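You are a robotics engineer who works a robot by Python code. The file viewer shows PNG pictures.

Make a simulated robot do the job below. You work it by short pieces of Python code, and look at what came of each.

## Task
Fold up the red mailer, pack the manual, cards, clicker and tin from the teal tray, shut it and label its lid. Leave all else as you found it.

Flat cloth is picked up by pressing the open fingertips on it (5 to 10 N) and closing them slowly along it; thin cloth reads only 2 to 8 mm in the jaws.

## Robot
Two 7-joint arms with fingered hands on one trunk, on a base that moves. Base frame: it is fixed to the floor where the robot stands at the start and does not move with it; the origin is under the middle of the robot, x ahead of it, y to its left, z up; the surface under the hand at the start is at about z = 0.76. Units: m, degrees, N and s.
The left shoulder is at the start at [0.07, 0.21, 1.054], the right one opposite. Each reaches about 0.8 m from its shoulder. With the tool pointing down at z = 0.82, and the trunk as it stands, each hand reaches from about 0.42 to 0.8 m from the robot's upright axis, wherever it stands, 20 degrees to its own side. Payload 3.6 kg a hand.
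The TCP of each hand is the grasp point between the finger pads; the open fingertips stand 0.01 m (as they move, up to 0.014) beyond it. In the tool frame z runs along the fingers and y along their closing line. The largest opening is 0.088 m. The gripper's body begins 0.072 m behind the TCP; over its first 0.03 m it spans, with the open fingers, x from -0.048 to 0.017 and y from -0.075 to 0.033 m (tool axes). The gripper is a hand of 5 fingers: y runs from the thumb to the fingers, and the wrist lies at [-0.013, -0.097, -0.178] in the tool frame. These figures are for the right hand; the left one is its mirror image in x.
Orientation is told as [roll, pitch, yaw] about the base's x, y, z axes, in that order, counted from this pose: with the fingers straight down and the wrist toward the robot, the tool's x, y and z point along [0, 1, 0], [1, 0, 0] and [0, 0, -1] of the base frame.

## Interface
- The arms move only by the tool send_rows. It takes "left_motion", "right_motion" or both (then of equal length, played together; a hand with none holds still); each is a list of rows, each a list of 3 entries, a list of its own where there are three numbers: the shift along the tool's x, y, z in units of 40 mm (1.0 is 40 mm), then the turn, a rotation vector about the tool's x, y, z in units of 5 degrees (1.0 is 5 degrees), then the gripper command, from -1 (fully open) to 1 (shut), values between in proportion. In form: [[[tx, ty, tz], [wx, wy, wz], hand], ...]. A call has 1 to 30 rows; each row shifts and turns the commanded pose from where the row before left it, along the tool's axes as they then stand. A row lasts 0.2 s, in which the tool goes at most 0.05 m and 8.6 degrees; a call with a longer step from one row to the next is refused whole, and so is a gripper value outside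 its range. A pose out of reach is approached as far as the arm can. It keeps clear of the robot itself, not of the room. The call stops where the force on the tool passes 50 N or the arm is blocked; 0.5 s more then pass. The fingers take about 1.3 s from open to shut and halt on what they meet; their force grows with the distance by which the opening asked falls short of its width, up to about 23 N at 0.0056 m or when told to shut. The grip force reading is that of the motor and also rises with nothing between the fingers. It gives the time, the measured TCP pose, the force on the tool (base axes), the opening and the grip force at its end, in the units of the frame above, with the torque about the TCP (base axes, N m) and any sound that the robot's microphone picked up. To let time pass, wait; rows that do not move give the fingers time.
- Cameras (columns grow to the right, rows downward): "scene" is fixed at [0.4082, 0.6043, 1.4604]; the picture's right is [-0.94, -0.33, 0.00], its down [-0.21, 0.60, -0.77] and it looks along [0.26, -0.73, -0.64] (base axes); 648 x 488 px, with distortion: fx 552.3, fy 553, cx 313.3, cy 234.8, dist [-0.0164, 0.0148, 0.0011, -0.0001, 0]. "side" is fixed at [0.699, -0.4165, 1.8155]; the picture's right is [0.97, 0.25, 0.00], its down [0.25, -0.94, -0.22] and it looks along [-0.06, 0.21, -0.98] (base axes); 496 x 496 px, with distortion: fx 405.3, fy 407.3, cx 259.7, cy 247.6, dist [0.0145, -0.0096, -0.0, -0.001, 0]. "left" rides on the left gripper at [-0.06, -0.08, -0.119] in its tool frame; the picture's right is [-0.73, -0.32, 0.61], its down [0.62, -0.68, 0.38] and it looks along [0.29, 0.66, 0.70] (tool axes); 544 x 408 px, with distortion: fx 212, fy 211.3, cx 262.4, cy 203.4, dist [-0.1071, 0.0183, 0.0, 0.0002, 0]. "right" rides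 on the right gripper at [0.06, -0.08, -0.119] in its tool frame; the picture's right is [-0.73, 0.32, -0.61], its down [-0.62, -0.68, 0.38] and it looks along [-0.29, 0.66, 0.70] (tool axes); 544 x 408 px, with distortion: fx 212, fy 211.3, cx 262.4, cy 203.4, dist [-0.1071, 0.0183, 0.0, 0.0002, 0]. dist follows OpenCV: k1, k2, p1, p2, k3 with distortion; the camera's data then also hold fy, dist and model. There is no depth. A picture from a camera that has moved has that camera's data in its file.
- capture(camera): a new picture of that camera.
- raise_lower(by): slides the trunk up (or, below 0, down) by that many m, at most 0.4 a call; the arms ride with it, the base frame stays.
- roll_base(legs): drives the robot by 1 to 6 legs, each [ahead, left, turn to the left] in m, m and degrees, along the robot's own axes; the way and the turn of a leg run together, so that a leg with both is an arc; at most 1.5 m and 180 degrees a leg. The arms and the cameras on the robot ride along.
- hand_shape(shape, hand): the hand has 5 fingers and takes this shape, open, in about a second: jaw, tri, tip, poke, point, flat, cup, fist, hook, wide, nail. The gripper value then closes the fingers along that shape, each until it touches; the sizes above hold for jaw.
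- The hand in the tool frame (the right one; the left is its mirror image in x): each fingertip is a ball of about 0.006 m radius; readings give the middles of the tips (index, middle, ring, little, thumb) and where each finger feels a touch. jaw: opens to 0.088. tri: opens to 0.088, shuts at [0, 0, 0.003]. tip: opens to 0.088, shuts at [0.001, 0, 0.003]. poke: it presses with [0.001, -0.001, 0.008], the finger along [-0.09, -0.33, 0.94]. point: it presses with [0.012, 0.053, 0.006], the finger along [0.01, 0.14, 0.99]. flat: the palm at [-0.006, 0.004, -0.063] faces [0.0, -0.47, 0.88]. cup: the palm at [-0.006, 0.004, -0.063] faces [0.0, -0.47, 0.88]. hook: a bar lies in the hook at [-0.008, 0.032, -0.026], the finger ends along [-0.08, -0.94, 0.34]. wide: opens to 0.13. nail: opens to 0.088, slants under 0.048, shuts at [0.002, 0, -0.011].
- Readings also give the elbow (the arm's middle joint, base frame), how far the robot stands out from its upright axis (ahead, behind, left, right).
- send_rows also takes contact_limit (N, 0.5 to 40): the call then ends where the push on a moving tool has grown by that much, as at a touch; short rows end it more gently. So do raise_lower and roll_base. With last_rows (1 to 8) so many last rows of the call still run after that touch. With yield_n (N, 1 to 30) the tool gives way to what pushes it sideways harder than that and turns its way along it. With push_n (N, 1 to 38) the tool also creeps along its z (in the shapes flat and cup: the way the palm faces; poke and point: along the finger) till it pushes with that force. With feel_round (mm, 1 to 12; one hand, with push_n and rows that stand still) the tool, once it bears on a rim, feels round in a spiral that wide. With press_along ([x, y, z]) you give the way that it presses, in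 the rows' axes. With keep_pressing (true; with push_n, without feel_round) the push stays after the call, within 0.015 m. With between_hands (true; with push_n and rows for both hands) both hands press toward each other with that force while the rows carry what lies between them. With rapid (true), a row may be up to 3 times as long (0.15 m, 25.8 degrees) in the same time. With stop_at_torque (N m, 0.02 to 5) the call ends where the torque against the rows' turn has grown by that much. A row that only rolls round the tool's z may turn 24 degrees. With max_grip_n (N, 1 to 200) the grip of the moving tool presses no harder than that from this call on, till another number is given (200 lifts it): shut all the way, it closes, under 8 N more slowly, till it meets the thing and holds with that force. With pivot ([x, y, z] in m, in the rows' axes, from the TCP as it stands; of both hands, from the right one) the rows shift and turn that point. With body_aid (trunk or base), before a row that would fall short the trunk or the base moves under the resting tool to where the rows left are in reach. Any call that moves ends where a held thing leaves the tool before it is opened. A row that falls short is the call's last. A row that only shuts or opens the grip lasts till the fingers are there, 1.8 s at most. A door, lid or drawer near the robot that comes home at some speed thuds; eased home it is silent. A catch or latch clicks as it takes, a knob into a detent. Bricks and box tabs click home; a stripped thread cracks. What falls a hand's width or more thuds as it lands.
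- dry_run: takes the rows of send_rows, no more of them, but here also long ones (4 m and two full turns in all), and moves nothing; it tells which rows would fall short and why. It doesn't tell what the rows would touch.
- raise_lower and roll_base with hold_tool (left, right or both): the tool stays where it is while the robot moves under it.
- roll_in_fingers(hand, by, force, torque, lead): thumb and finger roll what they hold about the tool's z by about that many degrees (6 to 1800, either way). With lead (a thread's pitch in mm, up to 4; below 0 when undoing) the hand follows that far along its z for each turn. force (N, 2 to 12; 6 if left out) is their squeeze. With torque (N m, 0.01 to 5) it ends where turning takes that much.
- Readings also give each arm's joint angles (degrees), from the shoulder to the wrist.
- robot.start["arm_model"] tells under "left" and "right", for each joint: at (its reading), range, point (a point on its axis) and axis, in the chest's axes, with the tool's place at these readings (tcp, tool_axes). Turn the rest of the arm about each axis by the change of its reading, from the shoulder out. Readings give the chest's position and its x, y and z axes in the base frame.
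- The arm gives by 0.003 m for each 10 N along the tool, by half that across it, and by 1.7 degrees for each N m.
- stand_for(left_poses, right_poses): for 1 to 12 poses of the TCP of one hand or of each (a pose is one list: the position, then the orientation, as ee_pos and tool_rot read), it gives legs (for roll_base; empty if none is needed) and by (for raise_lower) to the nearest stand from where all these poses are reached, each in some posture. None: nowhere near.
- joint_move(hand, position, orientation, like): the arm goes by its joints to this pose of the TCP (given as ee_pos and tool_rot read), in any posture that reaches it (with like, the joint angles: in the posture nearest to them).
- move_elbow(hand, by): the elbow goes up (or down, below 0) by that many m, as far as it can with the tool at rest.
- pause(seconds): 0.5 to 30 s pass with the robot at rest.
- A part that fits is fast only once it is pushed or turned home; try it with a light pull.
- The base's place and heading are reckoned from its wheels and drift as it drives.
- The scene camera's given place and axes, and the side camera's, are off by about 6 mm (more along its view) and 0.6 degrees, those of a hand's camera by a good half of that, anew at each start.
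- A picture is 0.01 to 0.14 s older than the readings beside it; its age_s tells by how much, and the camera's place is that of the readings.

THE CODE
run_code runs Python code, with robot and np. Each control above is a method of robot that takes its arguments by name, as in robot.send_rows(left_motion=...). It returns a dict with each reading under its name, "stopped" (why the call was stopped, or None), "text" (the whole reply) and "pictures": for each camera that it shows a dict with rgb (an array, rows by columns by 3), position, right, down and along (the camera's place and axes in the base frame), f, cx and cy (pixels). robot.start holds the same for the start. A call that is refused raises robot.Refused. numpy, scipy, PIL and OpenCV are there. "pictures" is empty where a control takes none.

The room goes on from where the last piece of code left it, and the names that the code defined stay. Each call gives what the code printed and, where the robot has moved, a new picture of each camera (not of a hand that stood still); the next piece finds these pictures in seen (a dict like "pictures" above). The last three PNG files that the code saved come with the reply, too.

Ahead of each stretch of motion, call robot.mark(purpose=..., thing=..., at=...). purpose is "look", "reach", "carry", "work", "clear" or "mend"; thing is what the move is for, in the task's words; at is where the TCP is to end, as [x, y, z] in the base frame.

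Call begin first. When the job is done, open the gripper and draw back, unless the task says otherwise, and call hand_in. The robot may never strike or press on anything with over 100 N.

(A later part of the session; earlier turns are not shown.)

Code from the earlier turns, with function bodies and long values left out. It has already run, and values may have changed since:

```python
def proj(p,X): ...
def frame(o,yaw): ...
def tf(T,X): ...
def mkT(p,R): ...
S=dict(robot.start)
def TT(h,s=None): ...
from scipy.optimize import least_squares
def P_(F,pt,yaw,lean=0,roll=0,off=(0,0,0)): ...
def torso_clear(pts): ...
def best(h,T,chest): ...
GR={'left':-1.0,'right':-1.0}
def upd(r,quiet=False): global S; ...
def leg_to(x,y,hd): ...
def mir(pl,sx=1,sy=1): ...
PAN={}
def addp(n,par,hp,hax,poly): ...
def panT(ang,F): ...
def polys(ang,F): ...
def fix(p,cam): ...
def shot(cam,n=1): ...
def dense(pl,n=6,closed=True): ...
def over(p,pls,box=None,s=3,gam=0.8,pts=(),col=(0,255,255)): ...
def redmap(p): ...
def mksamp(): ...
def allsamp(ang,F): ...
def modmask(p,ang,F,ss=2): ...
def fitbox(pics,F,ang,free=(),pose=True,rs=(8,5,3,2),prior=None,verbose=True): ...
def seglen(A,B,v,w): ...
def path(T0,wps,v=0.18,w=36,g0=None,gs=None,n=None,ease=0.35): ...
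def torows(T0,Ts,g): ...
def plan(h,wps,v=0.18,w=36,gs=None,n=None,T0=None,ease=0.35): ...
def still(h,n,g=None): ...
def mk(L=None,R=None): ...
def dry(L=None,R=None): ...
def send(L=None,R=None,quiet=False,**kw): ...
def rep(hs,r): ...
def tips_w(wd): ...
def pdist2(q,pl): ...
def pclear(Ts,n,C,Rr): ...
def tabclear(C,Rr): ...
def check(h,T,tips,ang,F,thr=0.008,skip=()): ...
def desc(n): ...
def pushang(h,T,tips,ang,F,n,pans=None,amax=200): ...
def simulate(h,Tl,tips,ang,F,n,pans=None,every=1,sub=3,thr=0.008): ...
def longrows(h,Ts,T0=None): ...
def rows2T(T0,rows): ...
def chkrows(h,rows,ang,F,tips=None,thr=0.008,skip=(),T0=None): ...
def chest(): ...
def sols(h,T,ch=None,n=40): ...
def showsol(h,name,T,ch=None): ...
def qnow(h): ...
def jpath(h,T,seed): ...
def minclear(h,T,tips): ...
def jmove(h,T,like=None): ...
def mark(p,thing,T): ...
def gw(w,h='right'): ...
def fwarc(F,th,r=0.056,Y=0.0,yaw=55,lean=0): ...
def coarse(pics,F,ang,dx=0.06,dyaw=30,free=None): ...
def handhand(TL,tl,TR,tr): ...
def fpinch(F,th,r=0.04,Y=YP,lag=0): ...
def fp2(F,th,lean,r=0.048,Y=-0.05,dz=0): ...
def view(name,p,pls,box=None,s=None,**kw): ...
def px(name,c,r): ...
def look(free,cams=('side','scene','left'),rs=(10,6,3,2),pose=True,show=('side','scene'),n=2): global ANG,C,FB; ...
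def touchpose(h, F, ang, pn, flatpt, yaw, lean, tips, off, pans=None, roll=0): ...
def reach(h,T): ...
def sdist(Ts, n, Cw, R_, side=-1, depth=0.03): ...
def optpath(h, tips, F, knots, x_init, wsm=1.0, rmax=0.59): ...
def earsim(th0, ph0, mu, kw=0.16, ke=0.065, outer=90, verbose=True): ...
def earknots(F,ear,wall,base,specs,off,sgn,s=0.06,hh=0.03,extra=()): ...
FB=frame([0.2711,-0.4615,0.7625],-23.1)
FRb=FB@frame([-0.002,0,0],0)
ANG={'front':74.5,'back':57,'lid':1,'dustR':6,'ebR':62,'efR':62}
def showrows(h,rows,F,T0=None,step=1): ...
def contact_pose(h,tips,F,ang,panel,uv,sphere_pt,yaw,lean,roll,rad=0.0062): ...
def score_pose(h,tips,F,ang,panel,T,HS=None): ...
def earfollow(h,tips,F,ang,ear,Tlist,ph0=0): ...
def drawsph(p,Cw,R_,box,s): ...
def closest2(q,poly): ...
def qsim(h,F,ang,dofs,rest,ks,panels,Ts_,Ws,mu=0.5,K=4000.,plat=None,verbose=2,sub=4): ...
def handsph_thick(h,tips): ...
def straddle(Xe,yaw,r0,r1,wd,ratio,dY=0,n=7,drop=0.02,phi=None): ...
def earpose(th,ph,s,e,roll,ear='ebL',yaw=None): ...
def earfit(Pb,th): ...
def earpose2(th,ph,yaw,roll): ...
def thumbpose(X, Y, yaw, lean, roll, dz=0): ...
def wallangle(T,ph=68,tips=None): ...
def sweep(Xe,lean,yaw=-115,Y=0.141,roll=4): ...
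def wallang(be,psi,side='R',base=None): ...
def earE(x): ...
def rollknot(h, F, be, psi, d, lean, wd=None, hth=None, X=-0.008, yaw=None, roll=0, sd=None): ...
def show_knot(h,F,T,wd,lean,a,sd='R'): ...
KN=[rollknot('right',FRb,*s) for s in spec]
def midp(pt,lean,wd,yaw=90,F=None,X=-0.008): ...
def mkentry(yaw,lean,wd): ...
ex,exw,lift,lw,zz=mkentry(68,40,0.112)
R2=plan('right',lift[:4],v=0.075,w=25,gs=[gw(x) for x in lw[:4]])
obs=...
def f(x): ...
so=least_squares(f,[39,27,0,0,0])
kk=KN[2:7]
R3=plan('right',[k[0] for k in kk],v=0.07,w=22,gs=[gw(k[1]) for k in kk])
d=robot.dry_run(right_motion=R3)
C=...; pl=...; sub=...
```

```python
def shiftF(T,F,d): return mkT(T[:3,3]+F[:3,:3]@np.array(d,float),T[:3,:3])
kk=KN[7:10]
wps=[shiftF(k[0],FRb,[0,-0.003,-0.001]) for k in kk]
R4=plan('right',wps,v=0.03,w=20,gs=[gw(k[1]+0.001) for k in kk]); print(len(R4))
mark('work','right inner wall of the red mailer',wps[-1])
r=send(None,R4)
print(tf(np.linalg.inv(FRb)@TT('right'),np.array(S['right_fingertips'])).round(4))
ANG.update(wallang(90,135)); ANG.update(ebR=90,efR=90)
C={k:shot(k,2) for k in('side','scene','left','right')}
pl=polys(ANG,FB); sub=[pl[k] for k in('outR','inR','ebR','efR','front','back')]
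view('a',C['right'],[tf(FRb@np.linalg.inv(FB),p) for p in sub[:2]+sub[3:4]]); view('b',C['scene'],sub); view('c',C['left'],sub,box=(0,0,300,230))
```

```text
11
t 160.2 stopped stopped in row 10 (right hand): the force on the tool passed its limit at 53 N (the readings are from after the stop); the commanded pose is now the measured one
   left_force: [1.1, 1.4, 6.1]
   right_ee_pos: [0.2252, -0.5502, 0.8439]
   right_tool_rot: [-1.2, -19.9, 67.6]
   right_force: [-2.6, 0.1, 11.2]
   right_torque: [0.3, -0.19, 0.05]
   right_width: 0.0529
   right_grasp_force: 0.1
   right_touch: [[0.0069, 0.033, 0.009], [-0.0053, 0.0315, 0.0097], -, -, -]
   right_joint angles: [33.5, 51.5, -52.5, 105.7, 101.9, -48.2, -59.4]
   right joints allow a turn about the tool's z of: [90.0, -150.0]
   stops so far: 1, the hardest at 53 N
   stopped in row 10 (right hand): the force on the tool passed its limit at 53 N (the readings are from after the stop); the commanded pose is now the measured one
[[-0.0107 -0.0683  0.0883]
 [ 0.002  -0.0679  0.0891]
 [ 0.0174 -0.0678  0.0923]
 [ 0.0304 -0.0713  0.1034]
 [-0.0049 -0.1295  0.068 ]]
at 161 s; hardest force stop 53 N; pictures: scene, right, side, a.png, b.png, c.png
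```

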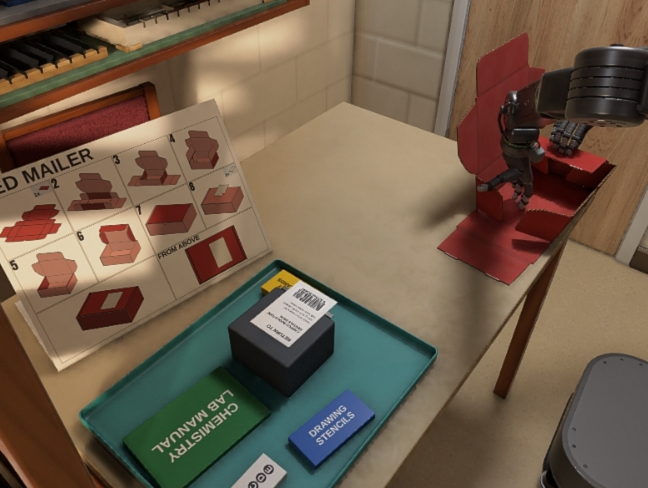

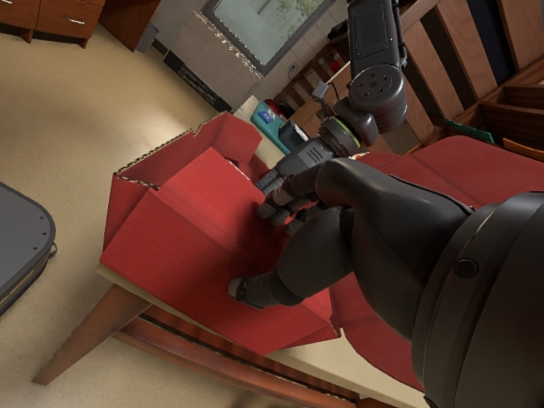

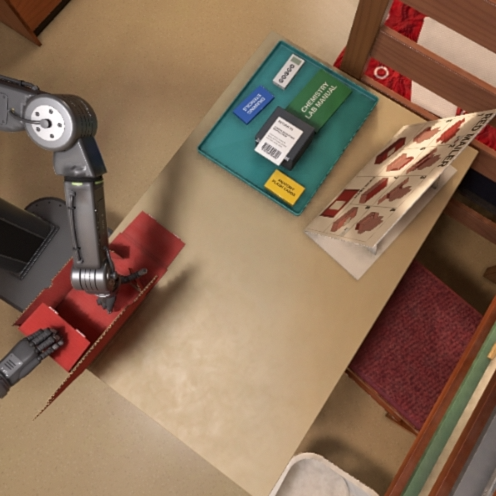

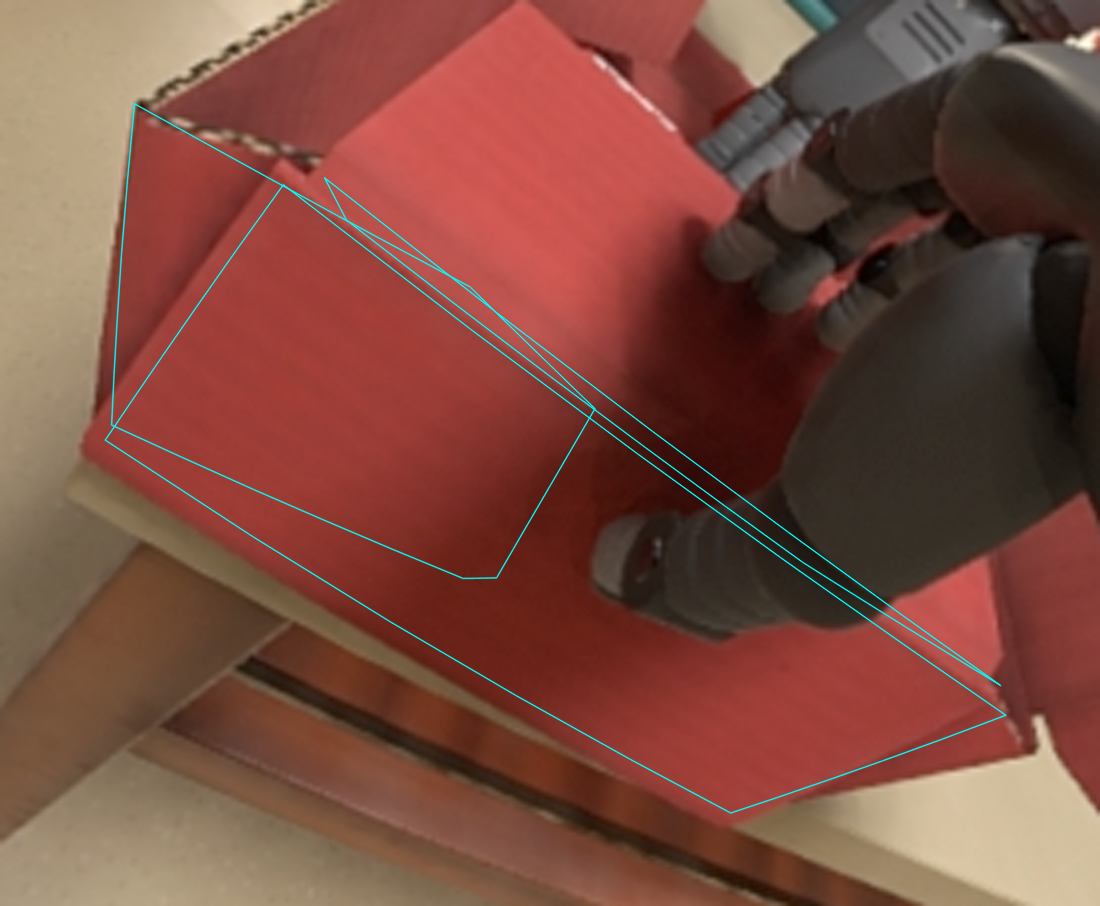

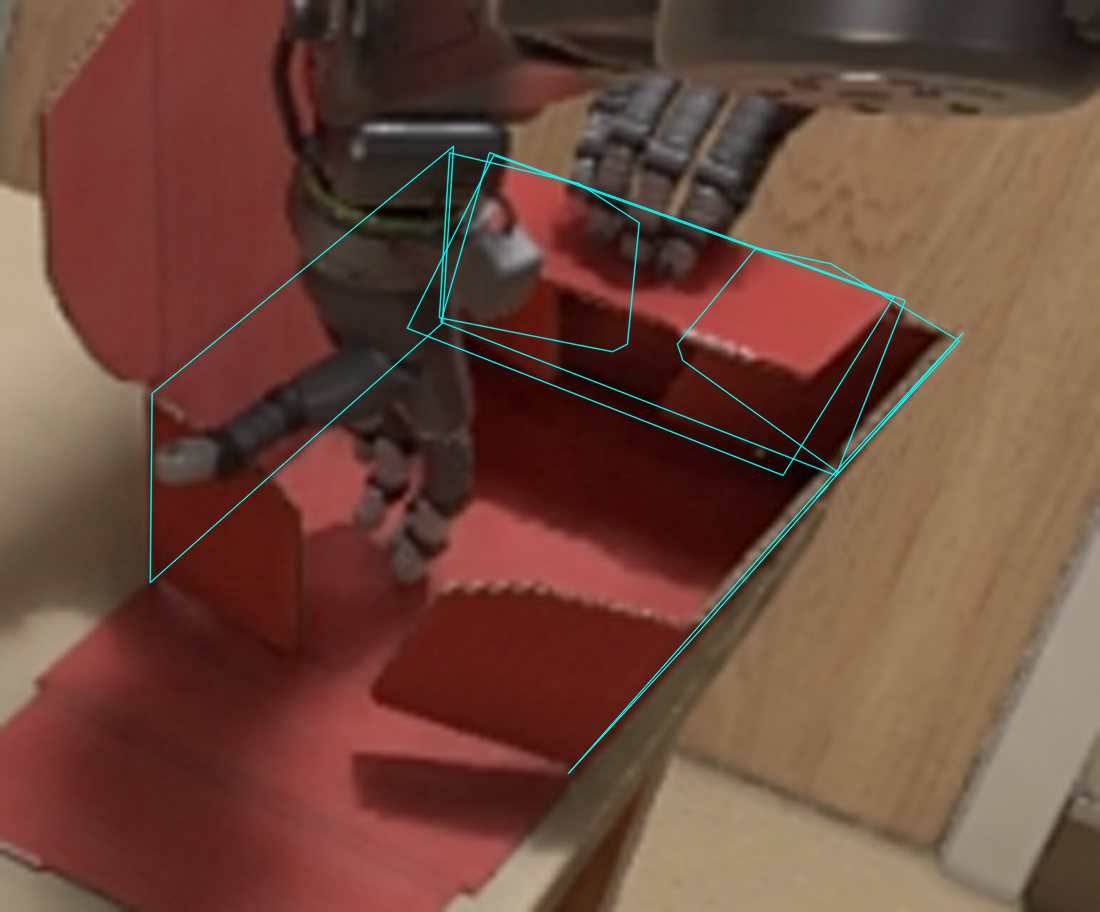

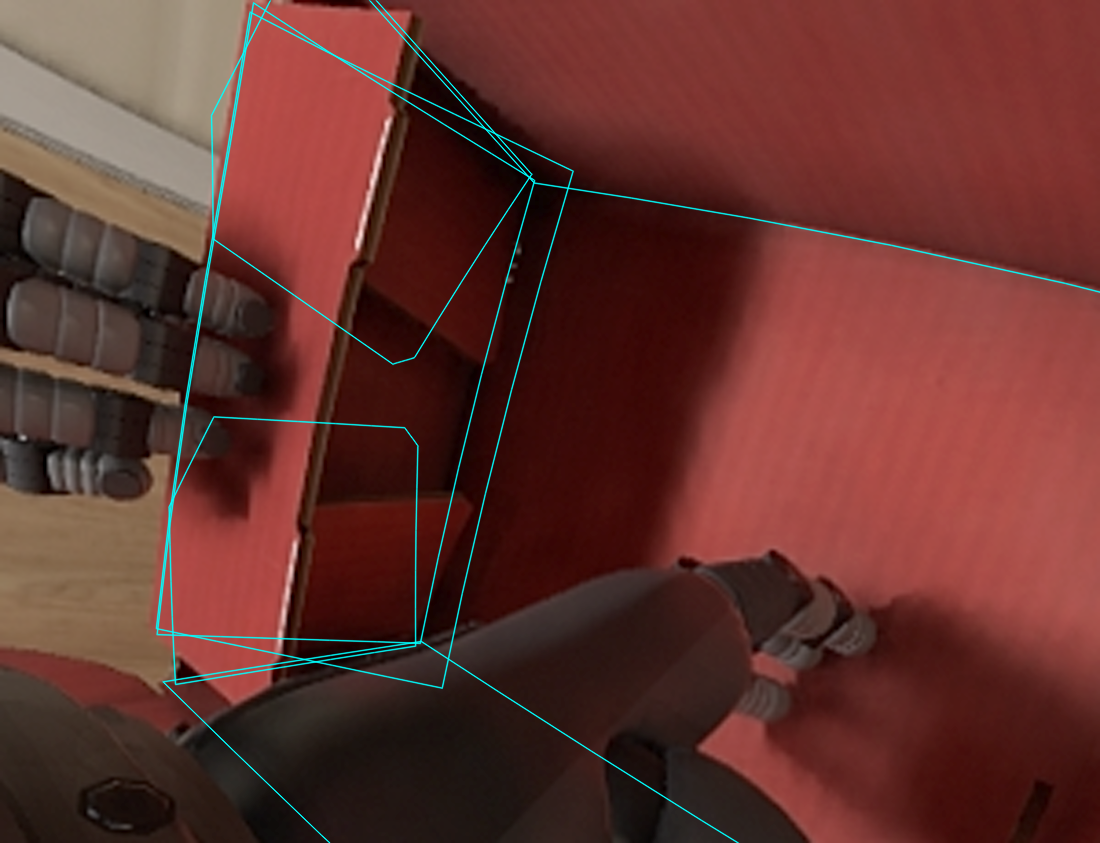

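```python
ANG.update(outR=92,topR=47,inR=47,ebR=115,efR=106,front=75,back=79)
C={k:shot(k,3) for k in('side','scene','left','right')}
pl=polys(ANG,FB); sub=[pl[k] for k in('outR','topR','inR','ebR','efR','front','back','efL','ebL')]
view('a',C['right'],[],box=(90,130,250,290)); view('b',C['left'],[],box=(20,0,180,200)); view('c',C['side'],sub,box=(10,280,110,380))
r=robot.pause(seconds=0.5) if False else None
```

```text
at 161 s; pictures: a.png, b.png, c.png
```

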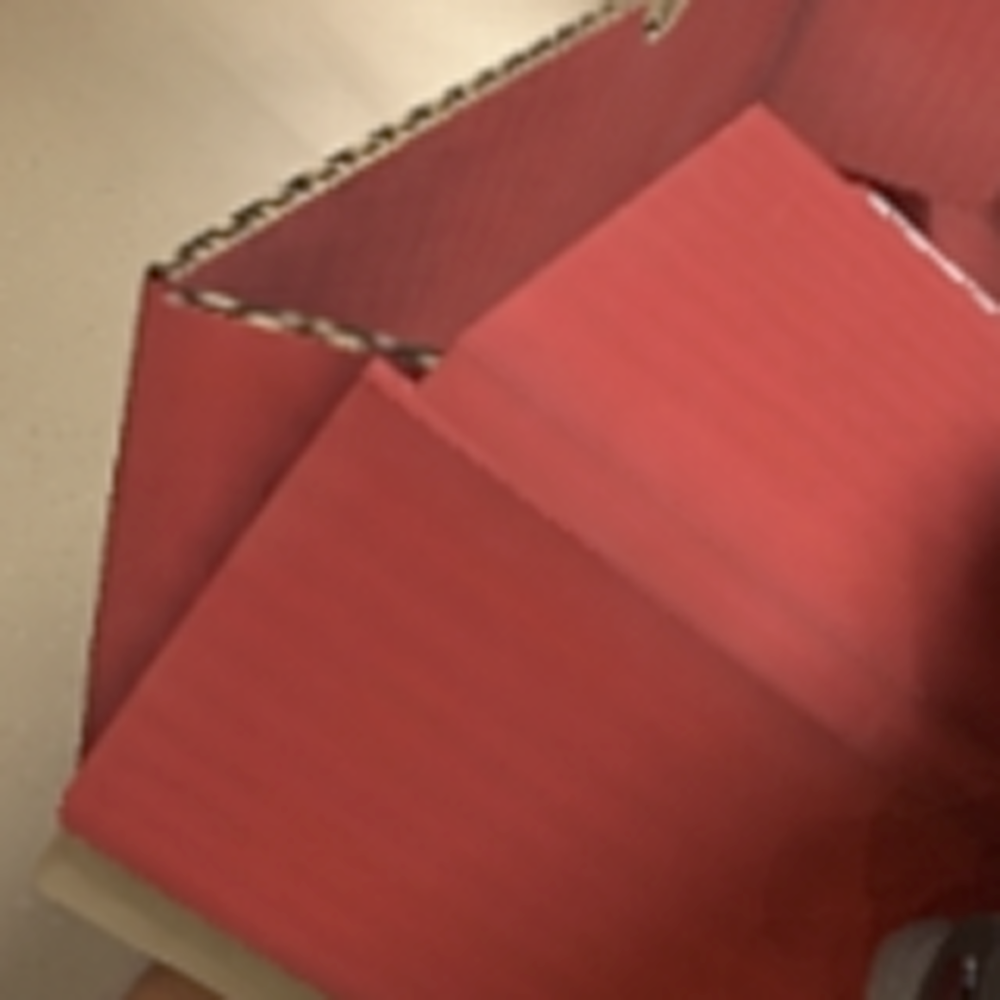

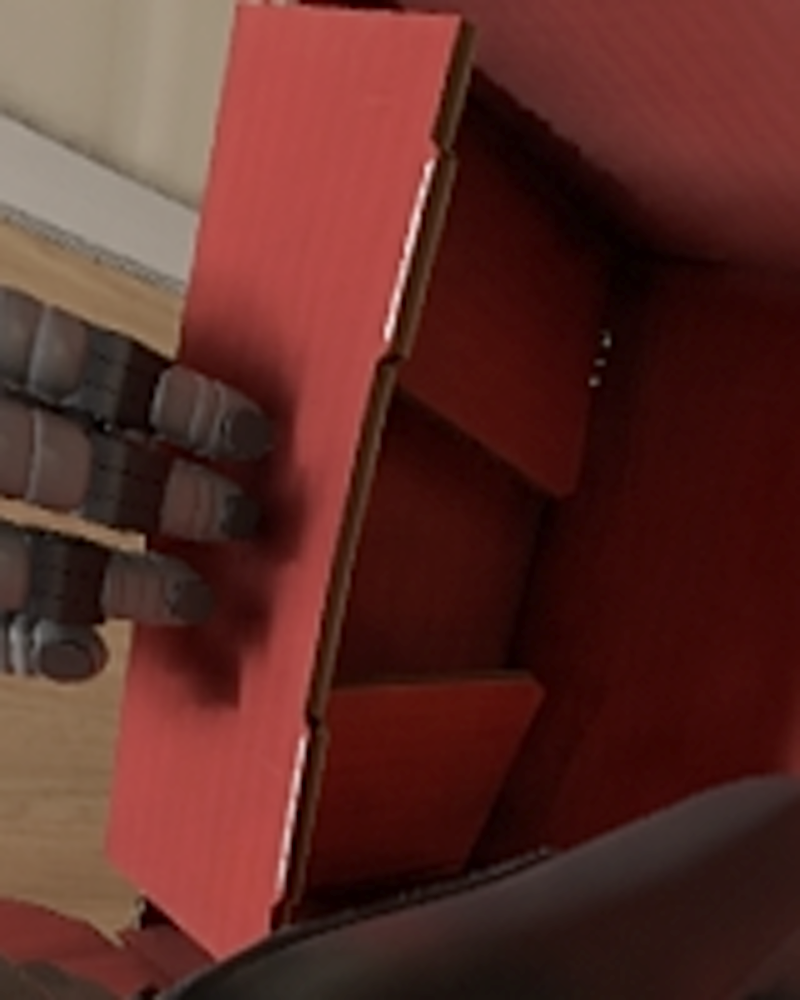

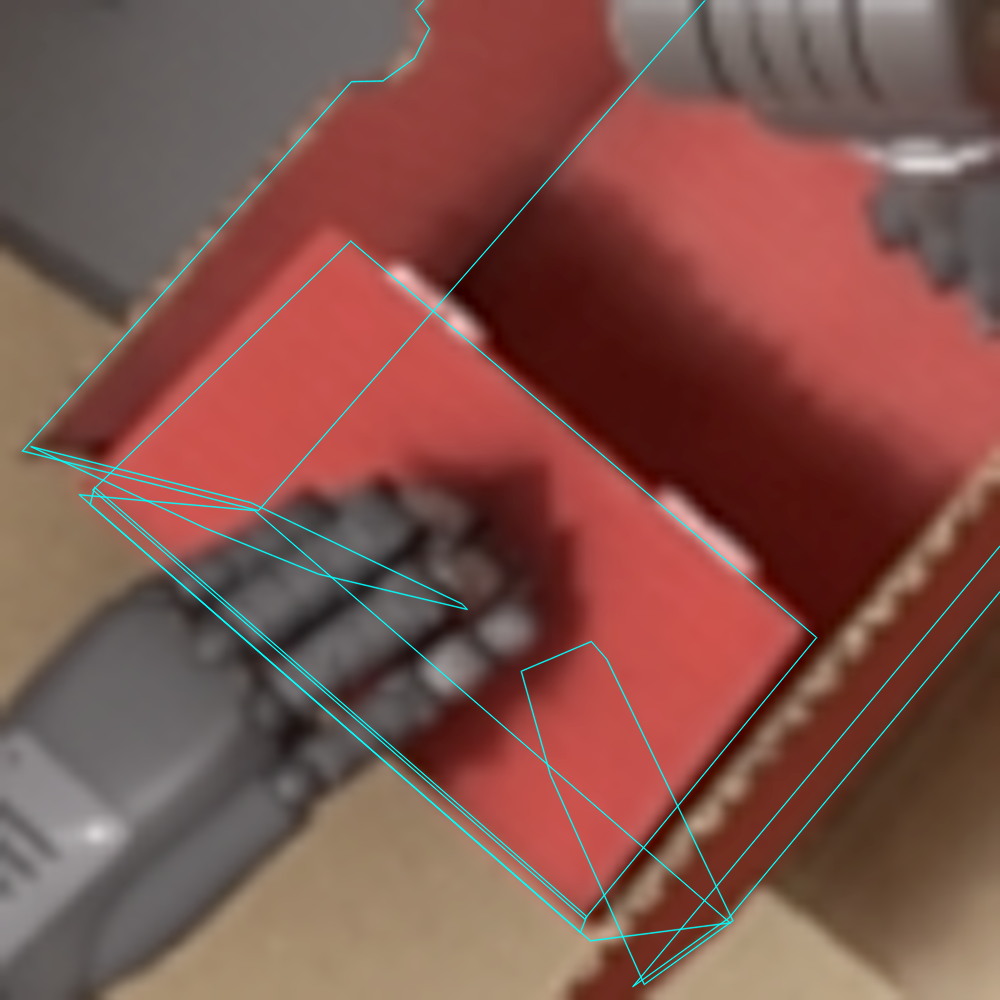

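```python
t_=-0.0027
obsL=[('inR',[-0.0785,-0.208,t_],px('b',238,6)),('inR',[-0.0752,-0.2843,t_],px('b',460,15)),('inR',[-0.0752,-0.2843,0],px('b',474,24)),('inR',[0.0785,-0.208,t_],px('b',108,852)),
      ('ebR',[0.089,-0.1976,0],px('b',527,682)),('ebR',[0.0845,-0.192,0],px('b',544,690)),('efR',[-0.089,-0.1976,0],px('b',559,496)),('efR',[-0.0845,-0.192,0],px('b',573,492)),('back',[0.1601,-0.1205,0],px('b',140,897))]
obsR=[('front',[-0.1601,-0.1205,t_],px('a',147,268)),('outR',[-0.0818,-0.2015,t_],px('a',365,369)),('outR',[-0.0818,-0.1222,t_],px('a',61,808)),('inR',[-0.0785,-0.208,t_],px('a',448,347)),('topR',[-0.0785,-0.2015,t_],px('a',417,388)),('inR',[-0.0752,-0.2843,t_],px('a',757,102)),('front',[-0.1601,-0.011,t_],px('a',635,-3))]
obsS=[('inR',[-0.0752,-0.2843,t_],px('c',330,226)),('inR',[0.0752,-0.2843,t_],px('c',800,628)),('inR',[0.0785,-0.208,t_],px('c',580,908))]
keys=['outR','topR','inR','ebR','efR','front','back']
def fitpts(groups,keys,ang,F,prior=None,sig=2.0,posefree=False):
    n=len(keys)
    def f(x):
        a=dict(ang); a.update(zip(keys,x[:n])); r=[]; G=F
        if posefree: G=F@frame([x[-3]*0.001,x[-2]*0.001,0],x[-1])
        for gi,obs in enumerate(groups):
            o=x[n+3*gi:n+3*gi+3]; Ts=panT(a,G@mkT(o*0.001,np.eye(3)))
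            for nm,p,(cam,uv) in obs: r+=list(proj(cam,tf(Ts[nm],p))-uv)
            r+=list(o/sig)
        for k,(m,s) in (prior or {}).items(): r.append((a[k]-m)/s)
        return np.array(r)
    x0=np.r_[[ang.get(k,0) for k in keys],np.zeros(3*len(groups)+(3 if posefree else 0))]; so=least_squares(f,x0)
    print(dict(zip(keys,so.x[:n].round(1).tolist())),'offs',so.x[n:].round(1),'rms %.2f'%np.sqrt((so.fun**2).mean()))
    a=dict(ang); a.update(zip(keys,so.x[:n])); return a,so
A4,so=fitpts([obsL,obsR,obsS],keys,ANG,FB,prior={'topR':(45,30),'back':(78.5,1.5)}); print(so.fun.round(1))
Ts=panT(A4,FB)
for e in('efR','ebR'):
    P3=tf(Ts[e],PAN[e]['poly']+[0,0,-0.00135]); print(e,tf(np.linalg.inv(FB),P3[3:]).round(4).tolist(),'in inner frame',tf(np.linalg.inv(Ts['inR']),P3[3:]).round(4).tolist())
print(tf(np.linalg.inv(Ts['inR']),tf(TT('right'),np.array(S['right_fingertips']))).round(4))
```

```text
{'outR': 93.9, 'topR': 66.2, 'inR': 17.3, 'ebR': 122.7, 'efR': 117.6, 'front': 76.6, 'back': 78.3} offs [-1.5 -5.1 -1.5 -4.4  0.2 -2.  -0.6 -1.4  0.6] rms 1.20
[ 0.6 -0.4 -0.8 -0.1  0.2  0.8  0.9 -0.2  2.6 -2.   1.3 -0.3 -0.7  0.2  0.4 -1.2 -3.6  3.8 -0.8 -2.6 -0.7  0.4 -0.3 -0.2  1.6 -0.1  0.5  1.4 -1.3 -1.4 -0.2
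  0.4  0.6  0.5 -0.5 -2.2  0.1 -1.  -0.1 -0.1  0.1 -0.2  0.8  0.  -0.3 -0.7  0.3  0.7 -0.1]
efR [[-0.0289, -0.0851, 0.0728], [-0.0529, -0.0965, 0.0795], [-0.0991, -0.1208, 0.0727]] in inner frame [[-0.0289, -0.2332, 0.0077], [-0.0529, -0.2222, 0.0004], [-0.0991, -0.1976, 0.0062]]
ebR [[0.0301, -0.0791, 0.0705], [0.0528, -0.0924, 0.0782], [0.0969, -0.1208, 0.0732]] in inner frame [[0.0301, -0.2391, 0.0102], [0.0528, -0.2262, 0.002], [0.0969, -0.1976, 0.0057]]
[[-0.0127 -0.2507 -0.007 ]
 [-0.     -0.2511 -0.0078]
 [ 0.0154 -0.2514 -0.011 ]
 [ 0.0284 -0.2484 -0.0223]
 [-0.0069 -0.1887  0.0105]]
at 161 s; pictures: none, as the robot has not moved
```

```python
T0=TT('right'); GR['right']=gw(0.053)
w1=shiftF(T0,FRb,[0,-0.001,0.0045]); w2=shiftF(T0,FRb,[0,-0.0105,0.005])
R5=plan('right',[w1,w2],v=0.012)+still('right',3); print(len(R5))
mark('mend','right side wall of the red mailer',w2)
r=send(None,R5)
print(tf(np.linalg.inv(FRb)@TT('right'),np.array(S['right_fingertips'])).round(4))
C={k:shot(k,3) for k in('side','scene','left','right')}
view('a',C['right'],[],box=(90,130,250,290)); view('b',C['left'],[],box=(20,0,180,200))
```

```text
11
t 163.4 stopped None
   left_force: [0.4, -0.5, 5.1]
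   right_ee_pos: [0.2208, -0.5614, 0.8481]
   right_tool_rot: [-1.0, -19.1, 67.3]
   right_force: [2.0, 2.0, 9.0]
   right_mean force: [0.74, 1.68, 7.39]
   right_torque: [0.21, -0.17, 0.02]
   right_width: 0.0531
   right_grasp_force: 0.1
   right_touch: [-, [-0.0071, 0.0337, 0.01], -, -, -]
   right_joint angles: [33.5, 52.9, -52.0, 106.3, 102.4, -49.1, -59.2]
   right joints allow a turn about the tool's z of: [100.0, -150.0]
   stops so far: 1, the hardest at 53 N
[[-0.0111 -0.08    0.0935]
 [ 0.0033 -0.0784  0.0946]
 [ 0.0179 -0.0798  0.0959]
 [ 0.0309 -0.0831  0.1071]
 [-0.0047 -0.1417  0.0726]]
at 163 s; pictures: scene, right, side, a.png, b.png
```

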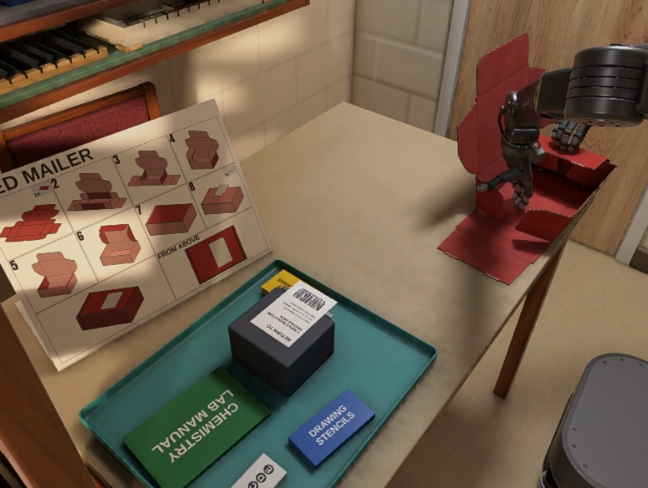

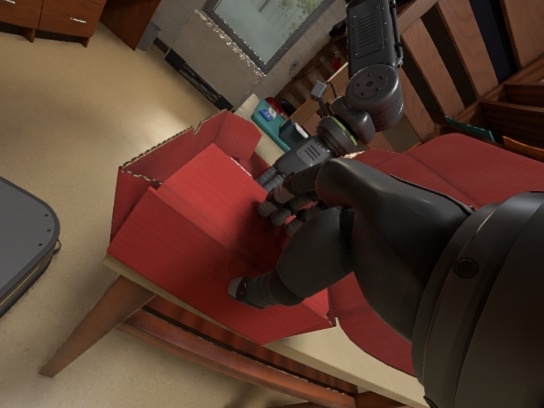

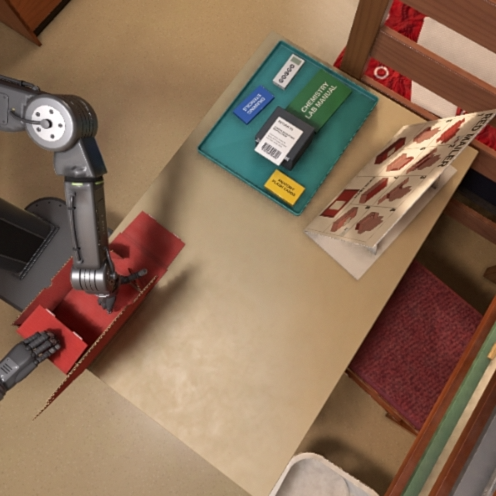

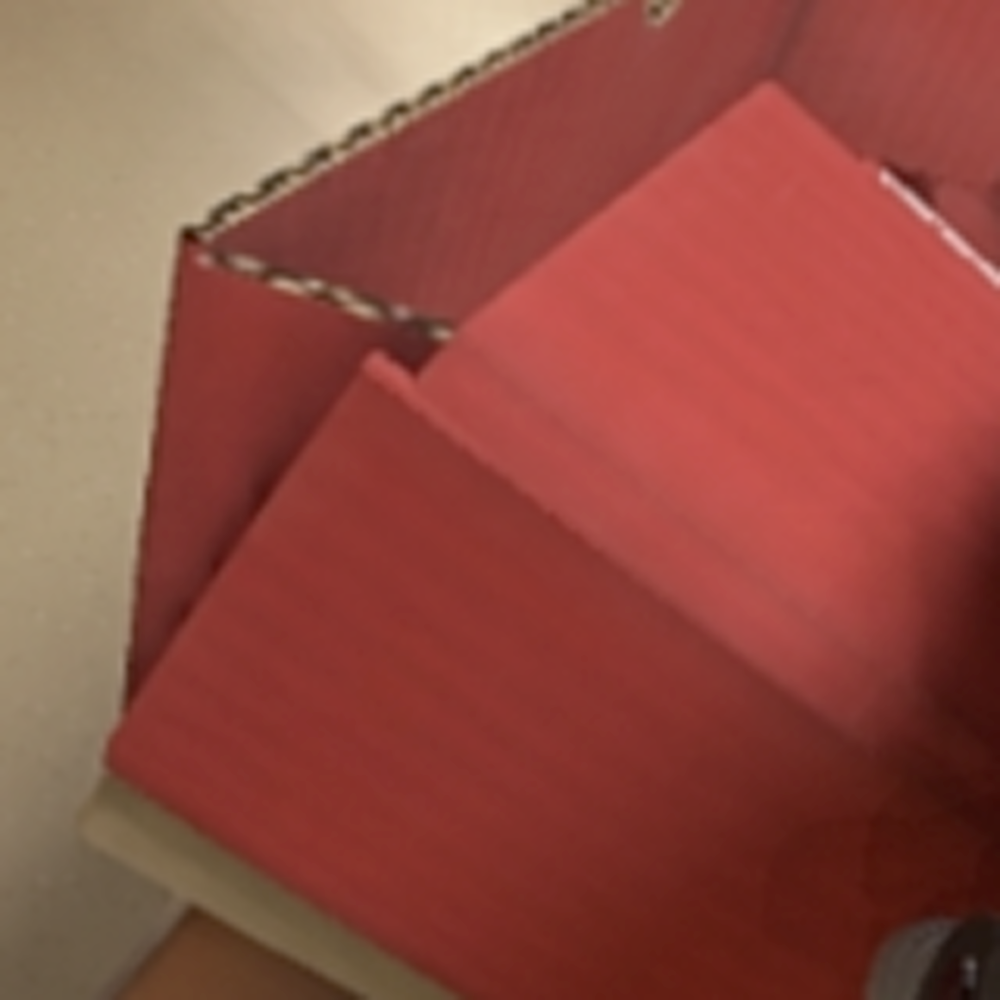

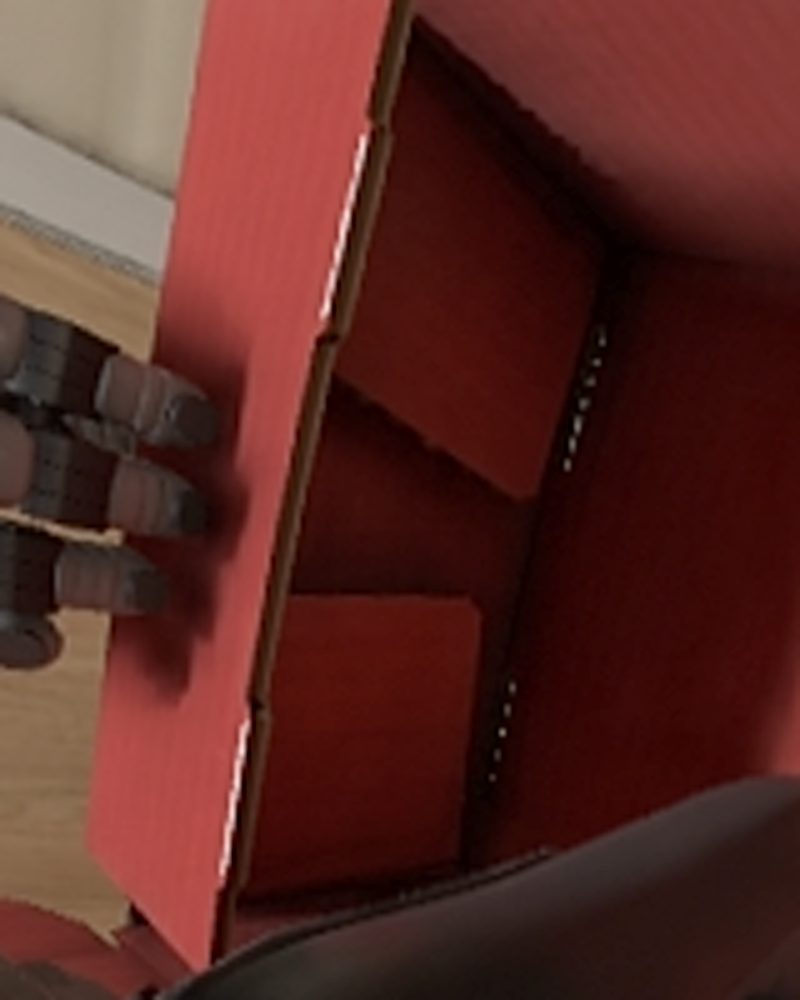

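```python
obsL=[('inR',[0.0785,-0.208,t_],px('b',86,838)),('inR',[0.0752,-0.2843,t_],px('b',208,962)),
      ('ebR',[0.089,-0.1976,0],px('b',470,598)),('ebR',[0.0845,-0.192,0],px('b',481,612)),('efR',[-0.089,-0.1976,0],px('b',516,500)),('efR',[-0.0845,-0.192,0],px('b',531,494)),('back',[0.1601,-0.1205,0],px('b',131,905)),('base',[-0.0818,-0.1222,0],px('b',607,240))]
obsR=[('front',[-0.1601,-0.1205,t_],px('a',181,232)),('outR',[-0.0818,-0.2015,t_],px('a',362,364)),('outR',[-0.0818,-0.1222,t_],px('a',105,752)),('inR',[-0.0785,-0.208,t_],px('a',452,338)),('topR',[-0.0785,-0.2015,t_],px('a',412,385)),('inR',[-0.0752,-0.2843,t_],px('a',768,80))]
A4,so=fitpts([obsL,obsR],keys,A4,FB,prior={'topR':(55,30),'back':(78.5,1.5)}); print(so.fun.round(1))
Ts=panT(A4,FB)
for e in('efR','ebR'):
    P3=tf(Ts[e],PAN[e]['poly']+[0,0,-0.00135]); print(e,tf(np.linalg.inv(FB),P3[3:]).round(4).tolist(),'in inner frame',tf(np.linalg.inv(Ts['inR']),P3[3:]).round(4).tolist())
print(tf(np.linalg.inv(Ts['inR']),tf(TT('right'),np.array(S['right_fingertips']))).round(4))
pl=polys(A4,FB); view('c',C['scene'],pl,box=(470,120,630,260))
```

```text
{'outR': 89.0, 'topR': 60.4, 'inR': 25.6, 'ebR': 99.2, 'efR': 109.5, 'front': 75.3, 'back': 78.7} offs [-0.7 -5.7 -2.1 -2.9 -0.  -1.6] rms 1.05
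[ 0.7 -0.   0.   1.4  0.2 -1.8  1.2  0.1 -0.8  0.2  0.8 -0.8 -2.2  1.7  1.2 -0.5 -0.4 -2.8 -1.1  0.7 -0.8  0.   1.7  0.4  0.8  0.6 -1.3 -1.3 -0.2  0.5  0.2
 -1.4 -0.  -0.8  0.2  0.1]
efR [[-0.0265, -0.095, 0.0751], [-0.052, -0.1033, 0.0809], [-0.1009, -0.1208, 0.0723]] in inner frame [[-0.0265, -0.2303, 0.0075], [-0.052, -0.2227, 0.001], [-0.1009, -0.2044, 0.0081]]
ebR [[0.0188, -0.1086, 0.0724], [0.045, -0.1125, 0.0795], [0.0966, -0.1208, 0.0732]] in inner frame [[0.0188, -0.2166, 0.009], [0.045, -0.2134, 0.0016], [0.0966, -0.2045, 0.0071]]
[[-0.0131 -0.2469 -0.0095]
 [ 0.0013 -0.2487 -0.0105]
 [ 0.0159 -0.2474 -0.0119]
 [ 0.0289 -0.245  -0.0233]
 [-0.0067 -0.1836  0.0059]]
at 163 s; pictures: c.png
```

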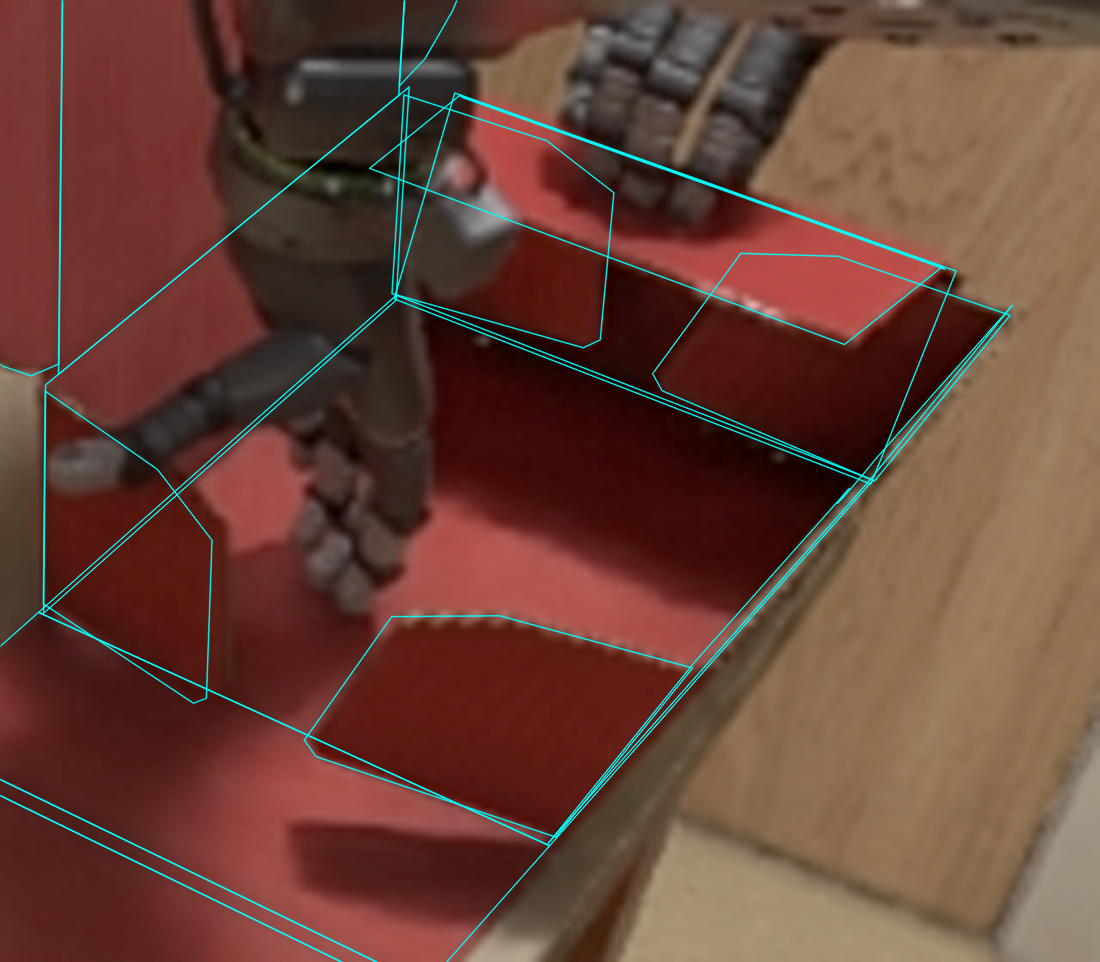

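```python
T0=TT('right'); w2=shiftF(T0,FRb,[0,-0.002,0])
R5=torows(T0,path(T0,[w2],n=4)[0],GR['right'])+still('right',4)
pa=[float(x) for x in T0[:3,:3].T@[0,0,-1]]
mark('mend','right side wall of the red mailer',w2)
r=send(None,R5,push_n=3,press_along=pa)
print(tf(np.linalg.inv(FRb)@TT('right'),np.array(S['right_fingertips'])).round(4))
C={k:shot(k,3) for k in('side','scene','left','right')}
view('a',C['right'],[],box=(90,130,250,290)); view('b',C['left'],[],box=(20,0,180,200))
```

```text
t 165.6 stopped None
   left_force: [1.2, 1.2, 6.1]
   right_ee_pos: [0.2194, -0.5646, 0.8516]
   right_tool_rot: [-0.9, -18.6, 67.3]
   right_force: [0.0, -0.3, 4.0]
   right_mean force: [0.7, 0.37, 4.44]
   right_torque: [0.1, -0.07, -0.02]
   right_width: 0.051
   right_grasp_force: 0.2
   right_touch: [-, [-0.0062, 0.0298, 0.0107], -, -, -]
   right_joint angles: [33.7, 53.6, -51.8, 107.0, 102.4, -49.5, -58.6]
   right joints allow a turn about the tool's z of: [100.0, -150.0]
   stops so far: 1, the hardest at 53 N
[[-0.0103 -0.0841  0.096 ]
 [ 0.0034 -0.0857  0.0946]
 [ 0.0179 -0.0832  0.0991]
 [ 0.0309 -0.0864  0.1102]
 [-0.0048 -0.1453  0.0764]]
at 166 s; pictures: scene, right, side, a.png, b.png
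```

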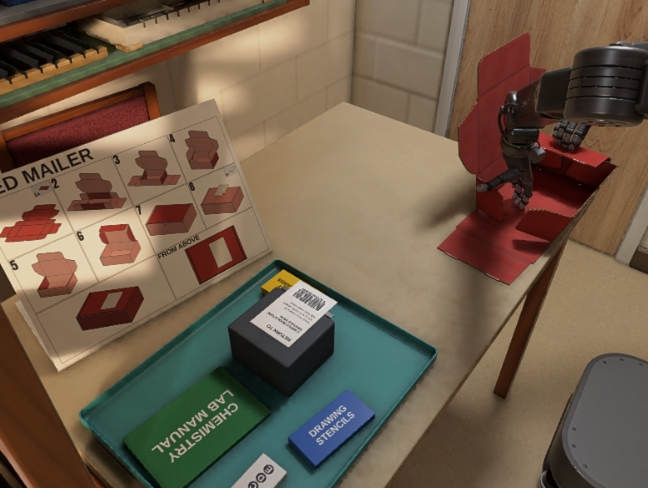

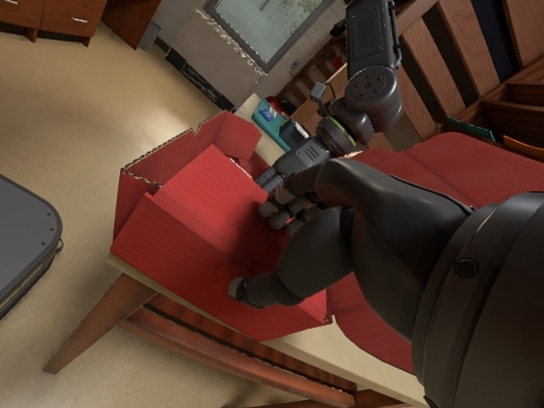

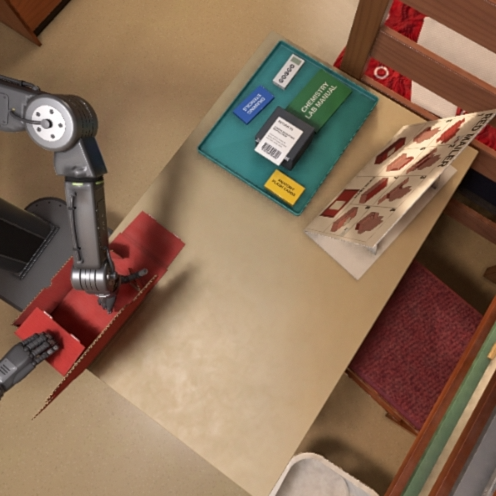

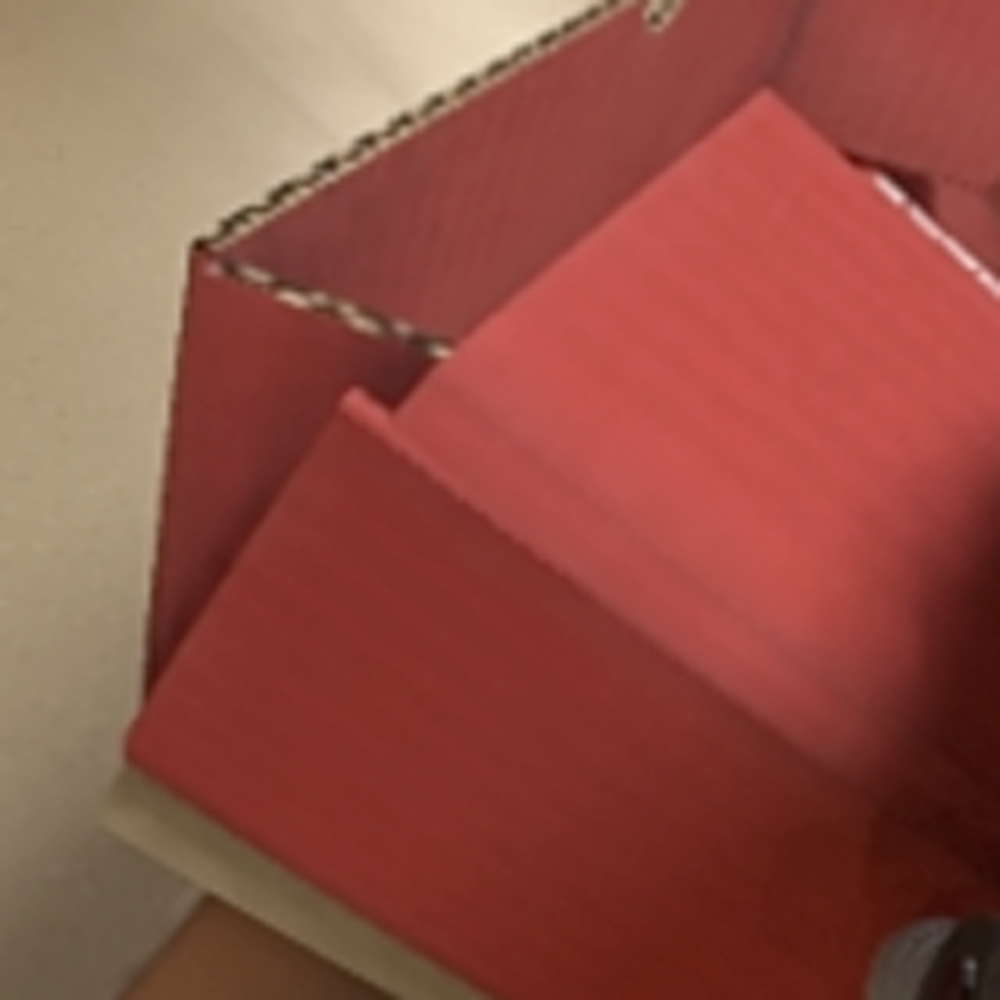

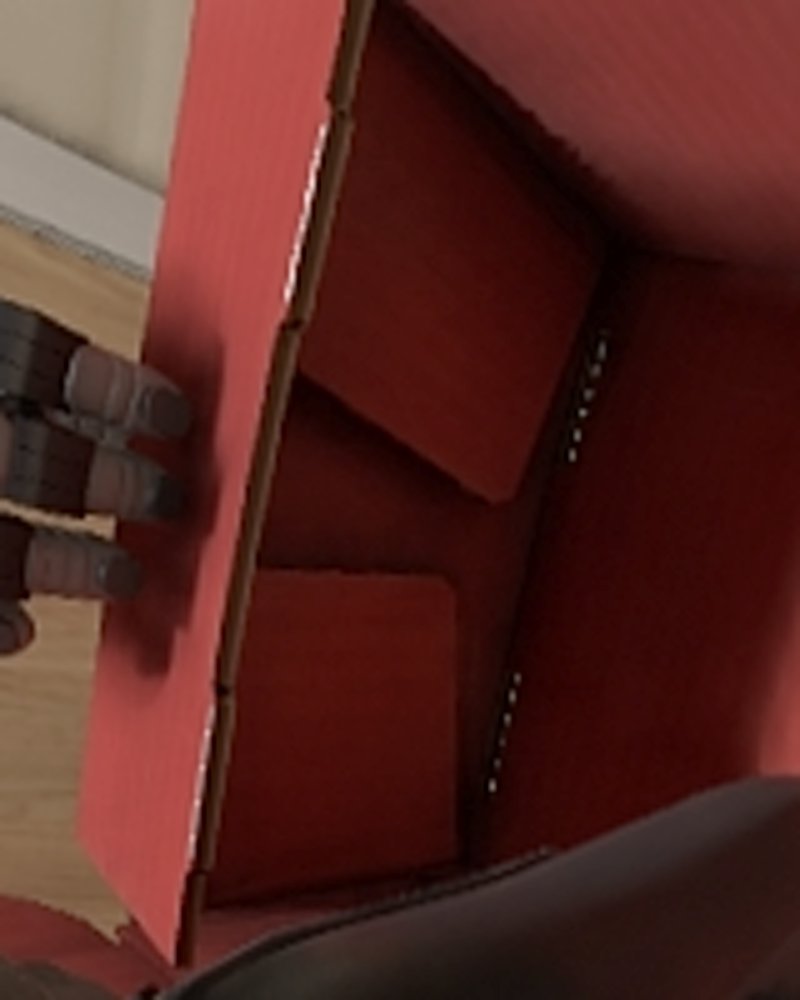

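```python
T0=TT('right'); w2=shiftF(T0,FRb,[0,0.0,0.003])
R5=torows(T0,path(T0,[w2],n=3)[0],GR['right'])+still('right',3)
mark('mend','right side wall of the red mailer',w2)
r=send(None,R5)
print(tf(np.linalg.inv(FRb)@TT('right'),np.array(S['right_fingertips'])).round(4))
C={k:shot(k,3) for k in('side','scene','left','right')}
view('a',C['right'],[],box=(90,130,250,290)); view('b',C['left'],[],box=(20,0,180,200))
```

```text
t 167.0 stopped None
   left_force: [1.0, 1.6, 6.1]
   right_ee_pos: [0.2196, -0.5644, 0.8536]
   right_tool_rot: [-0.9, -18.7, 67.3]
   right_force: [-0.6, -1.2, 1.8]
   right_mean force: [-0.5, -0.79, 1.41]
   right_torque: [0.05, 0.0, -0.05]
   right_width: 0.0522
   right_grasp_force: 0.2
   right_touch: [-, [-0.0059, 0.0317, 0.0098], -, -, -]
   right_joint angles: [33.9, 53.8, -51.5, 107.2, 102.6, -49.7, -58.3]
   right joints allow a turn about the tool's z of: [90.0, -150.0]
   stops so far: 1, the hardest at 53 N
[[-0.0102 -0.0839  0.098 ]
 [ 0.0051 -0.0828  0.0988]
 [ 0.018  -0.0829  0.1012]
 [ 0.031  -0.0862  0.1123]
 [-0.0047 -0.1451  0.0783]]
at 167 s; pictures: scene, side, a.png, b.png
```

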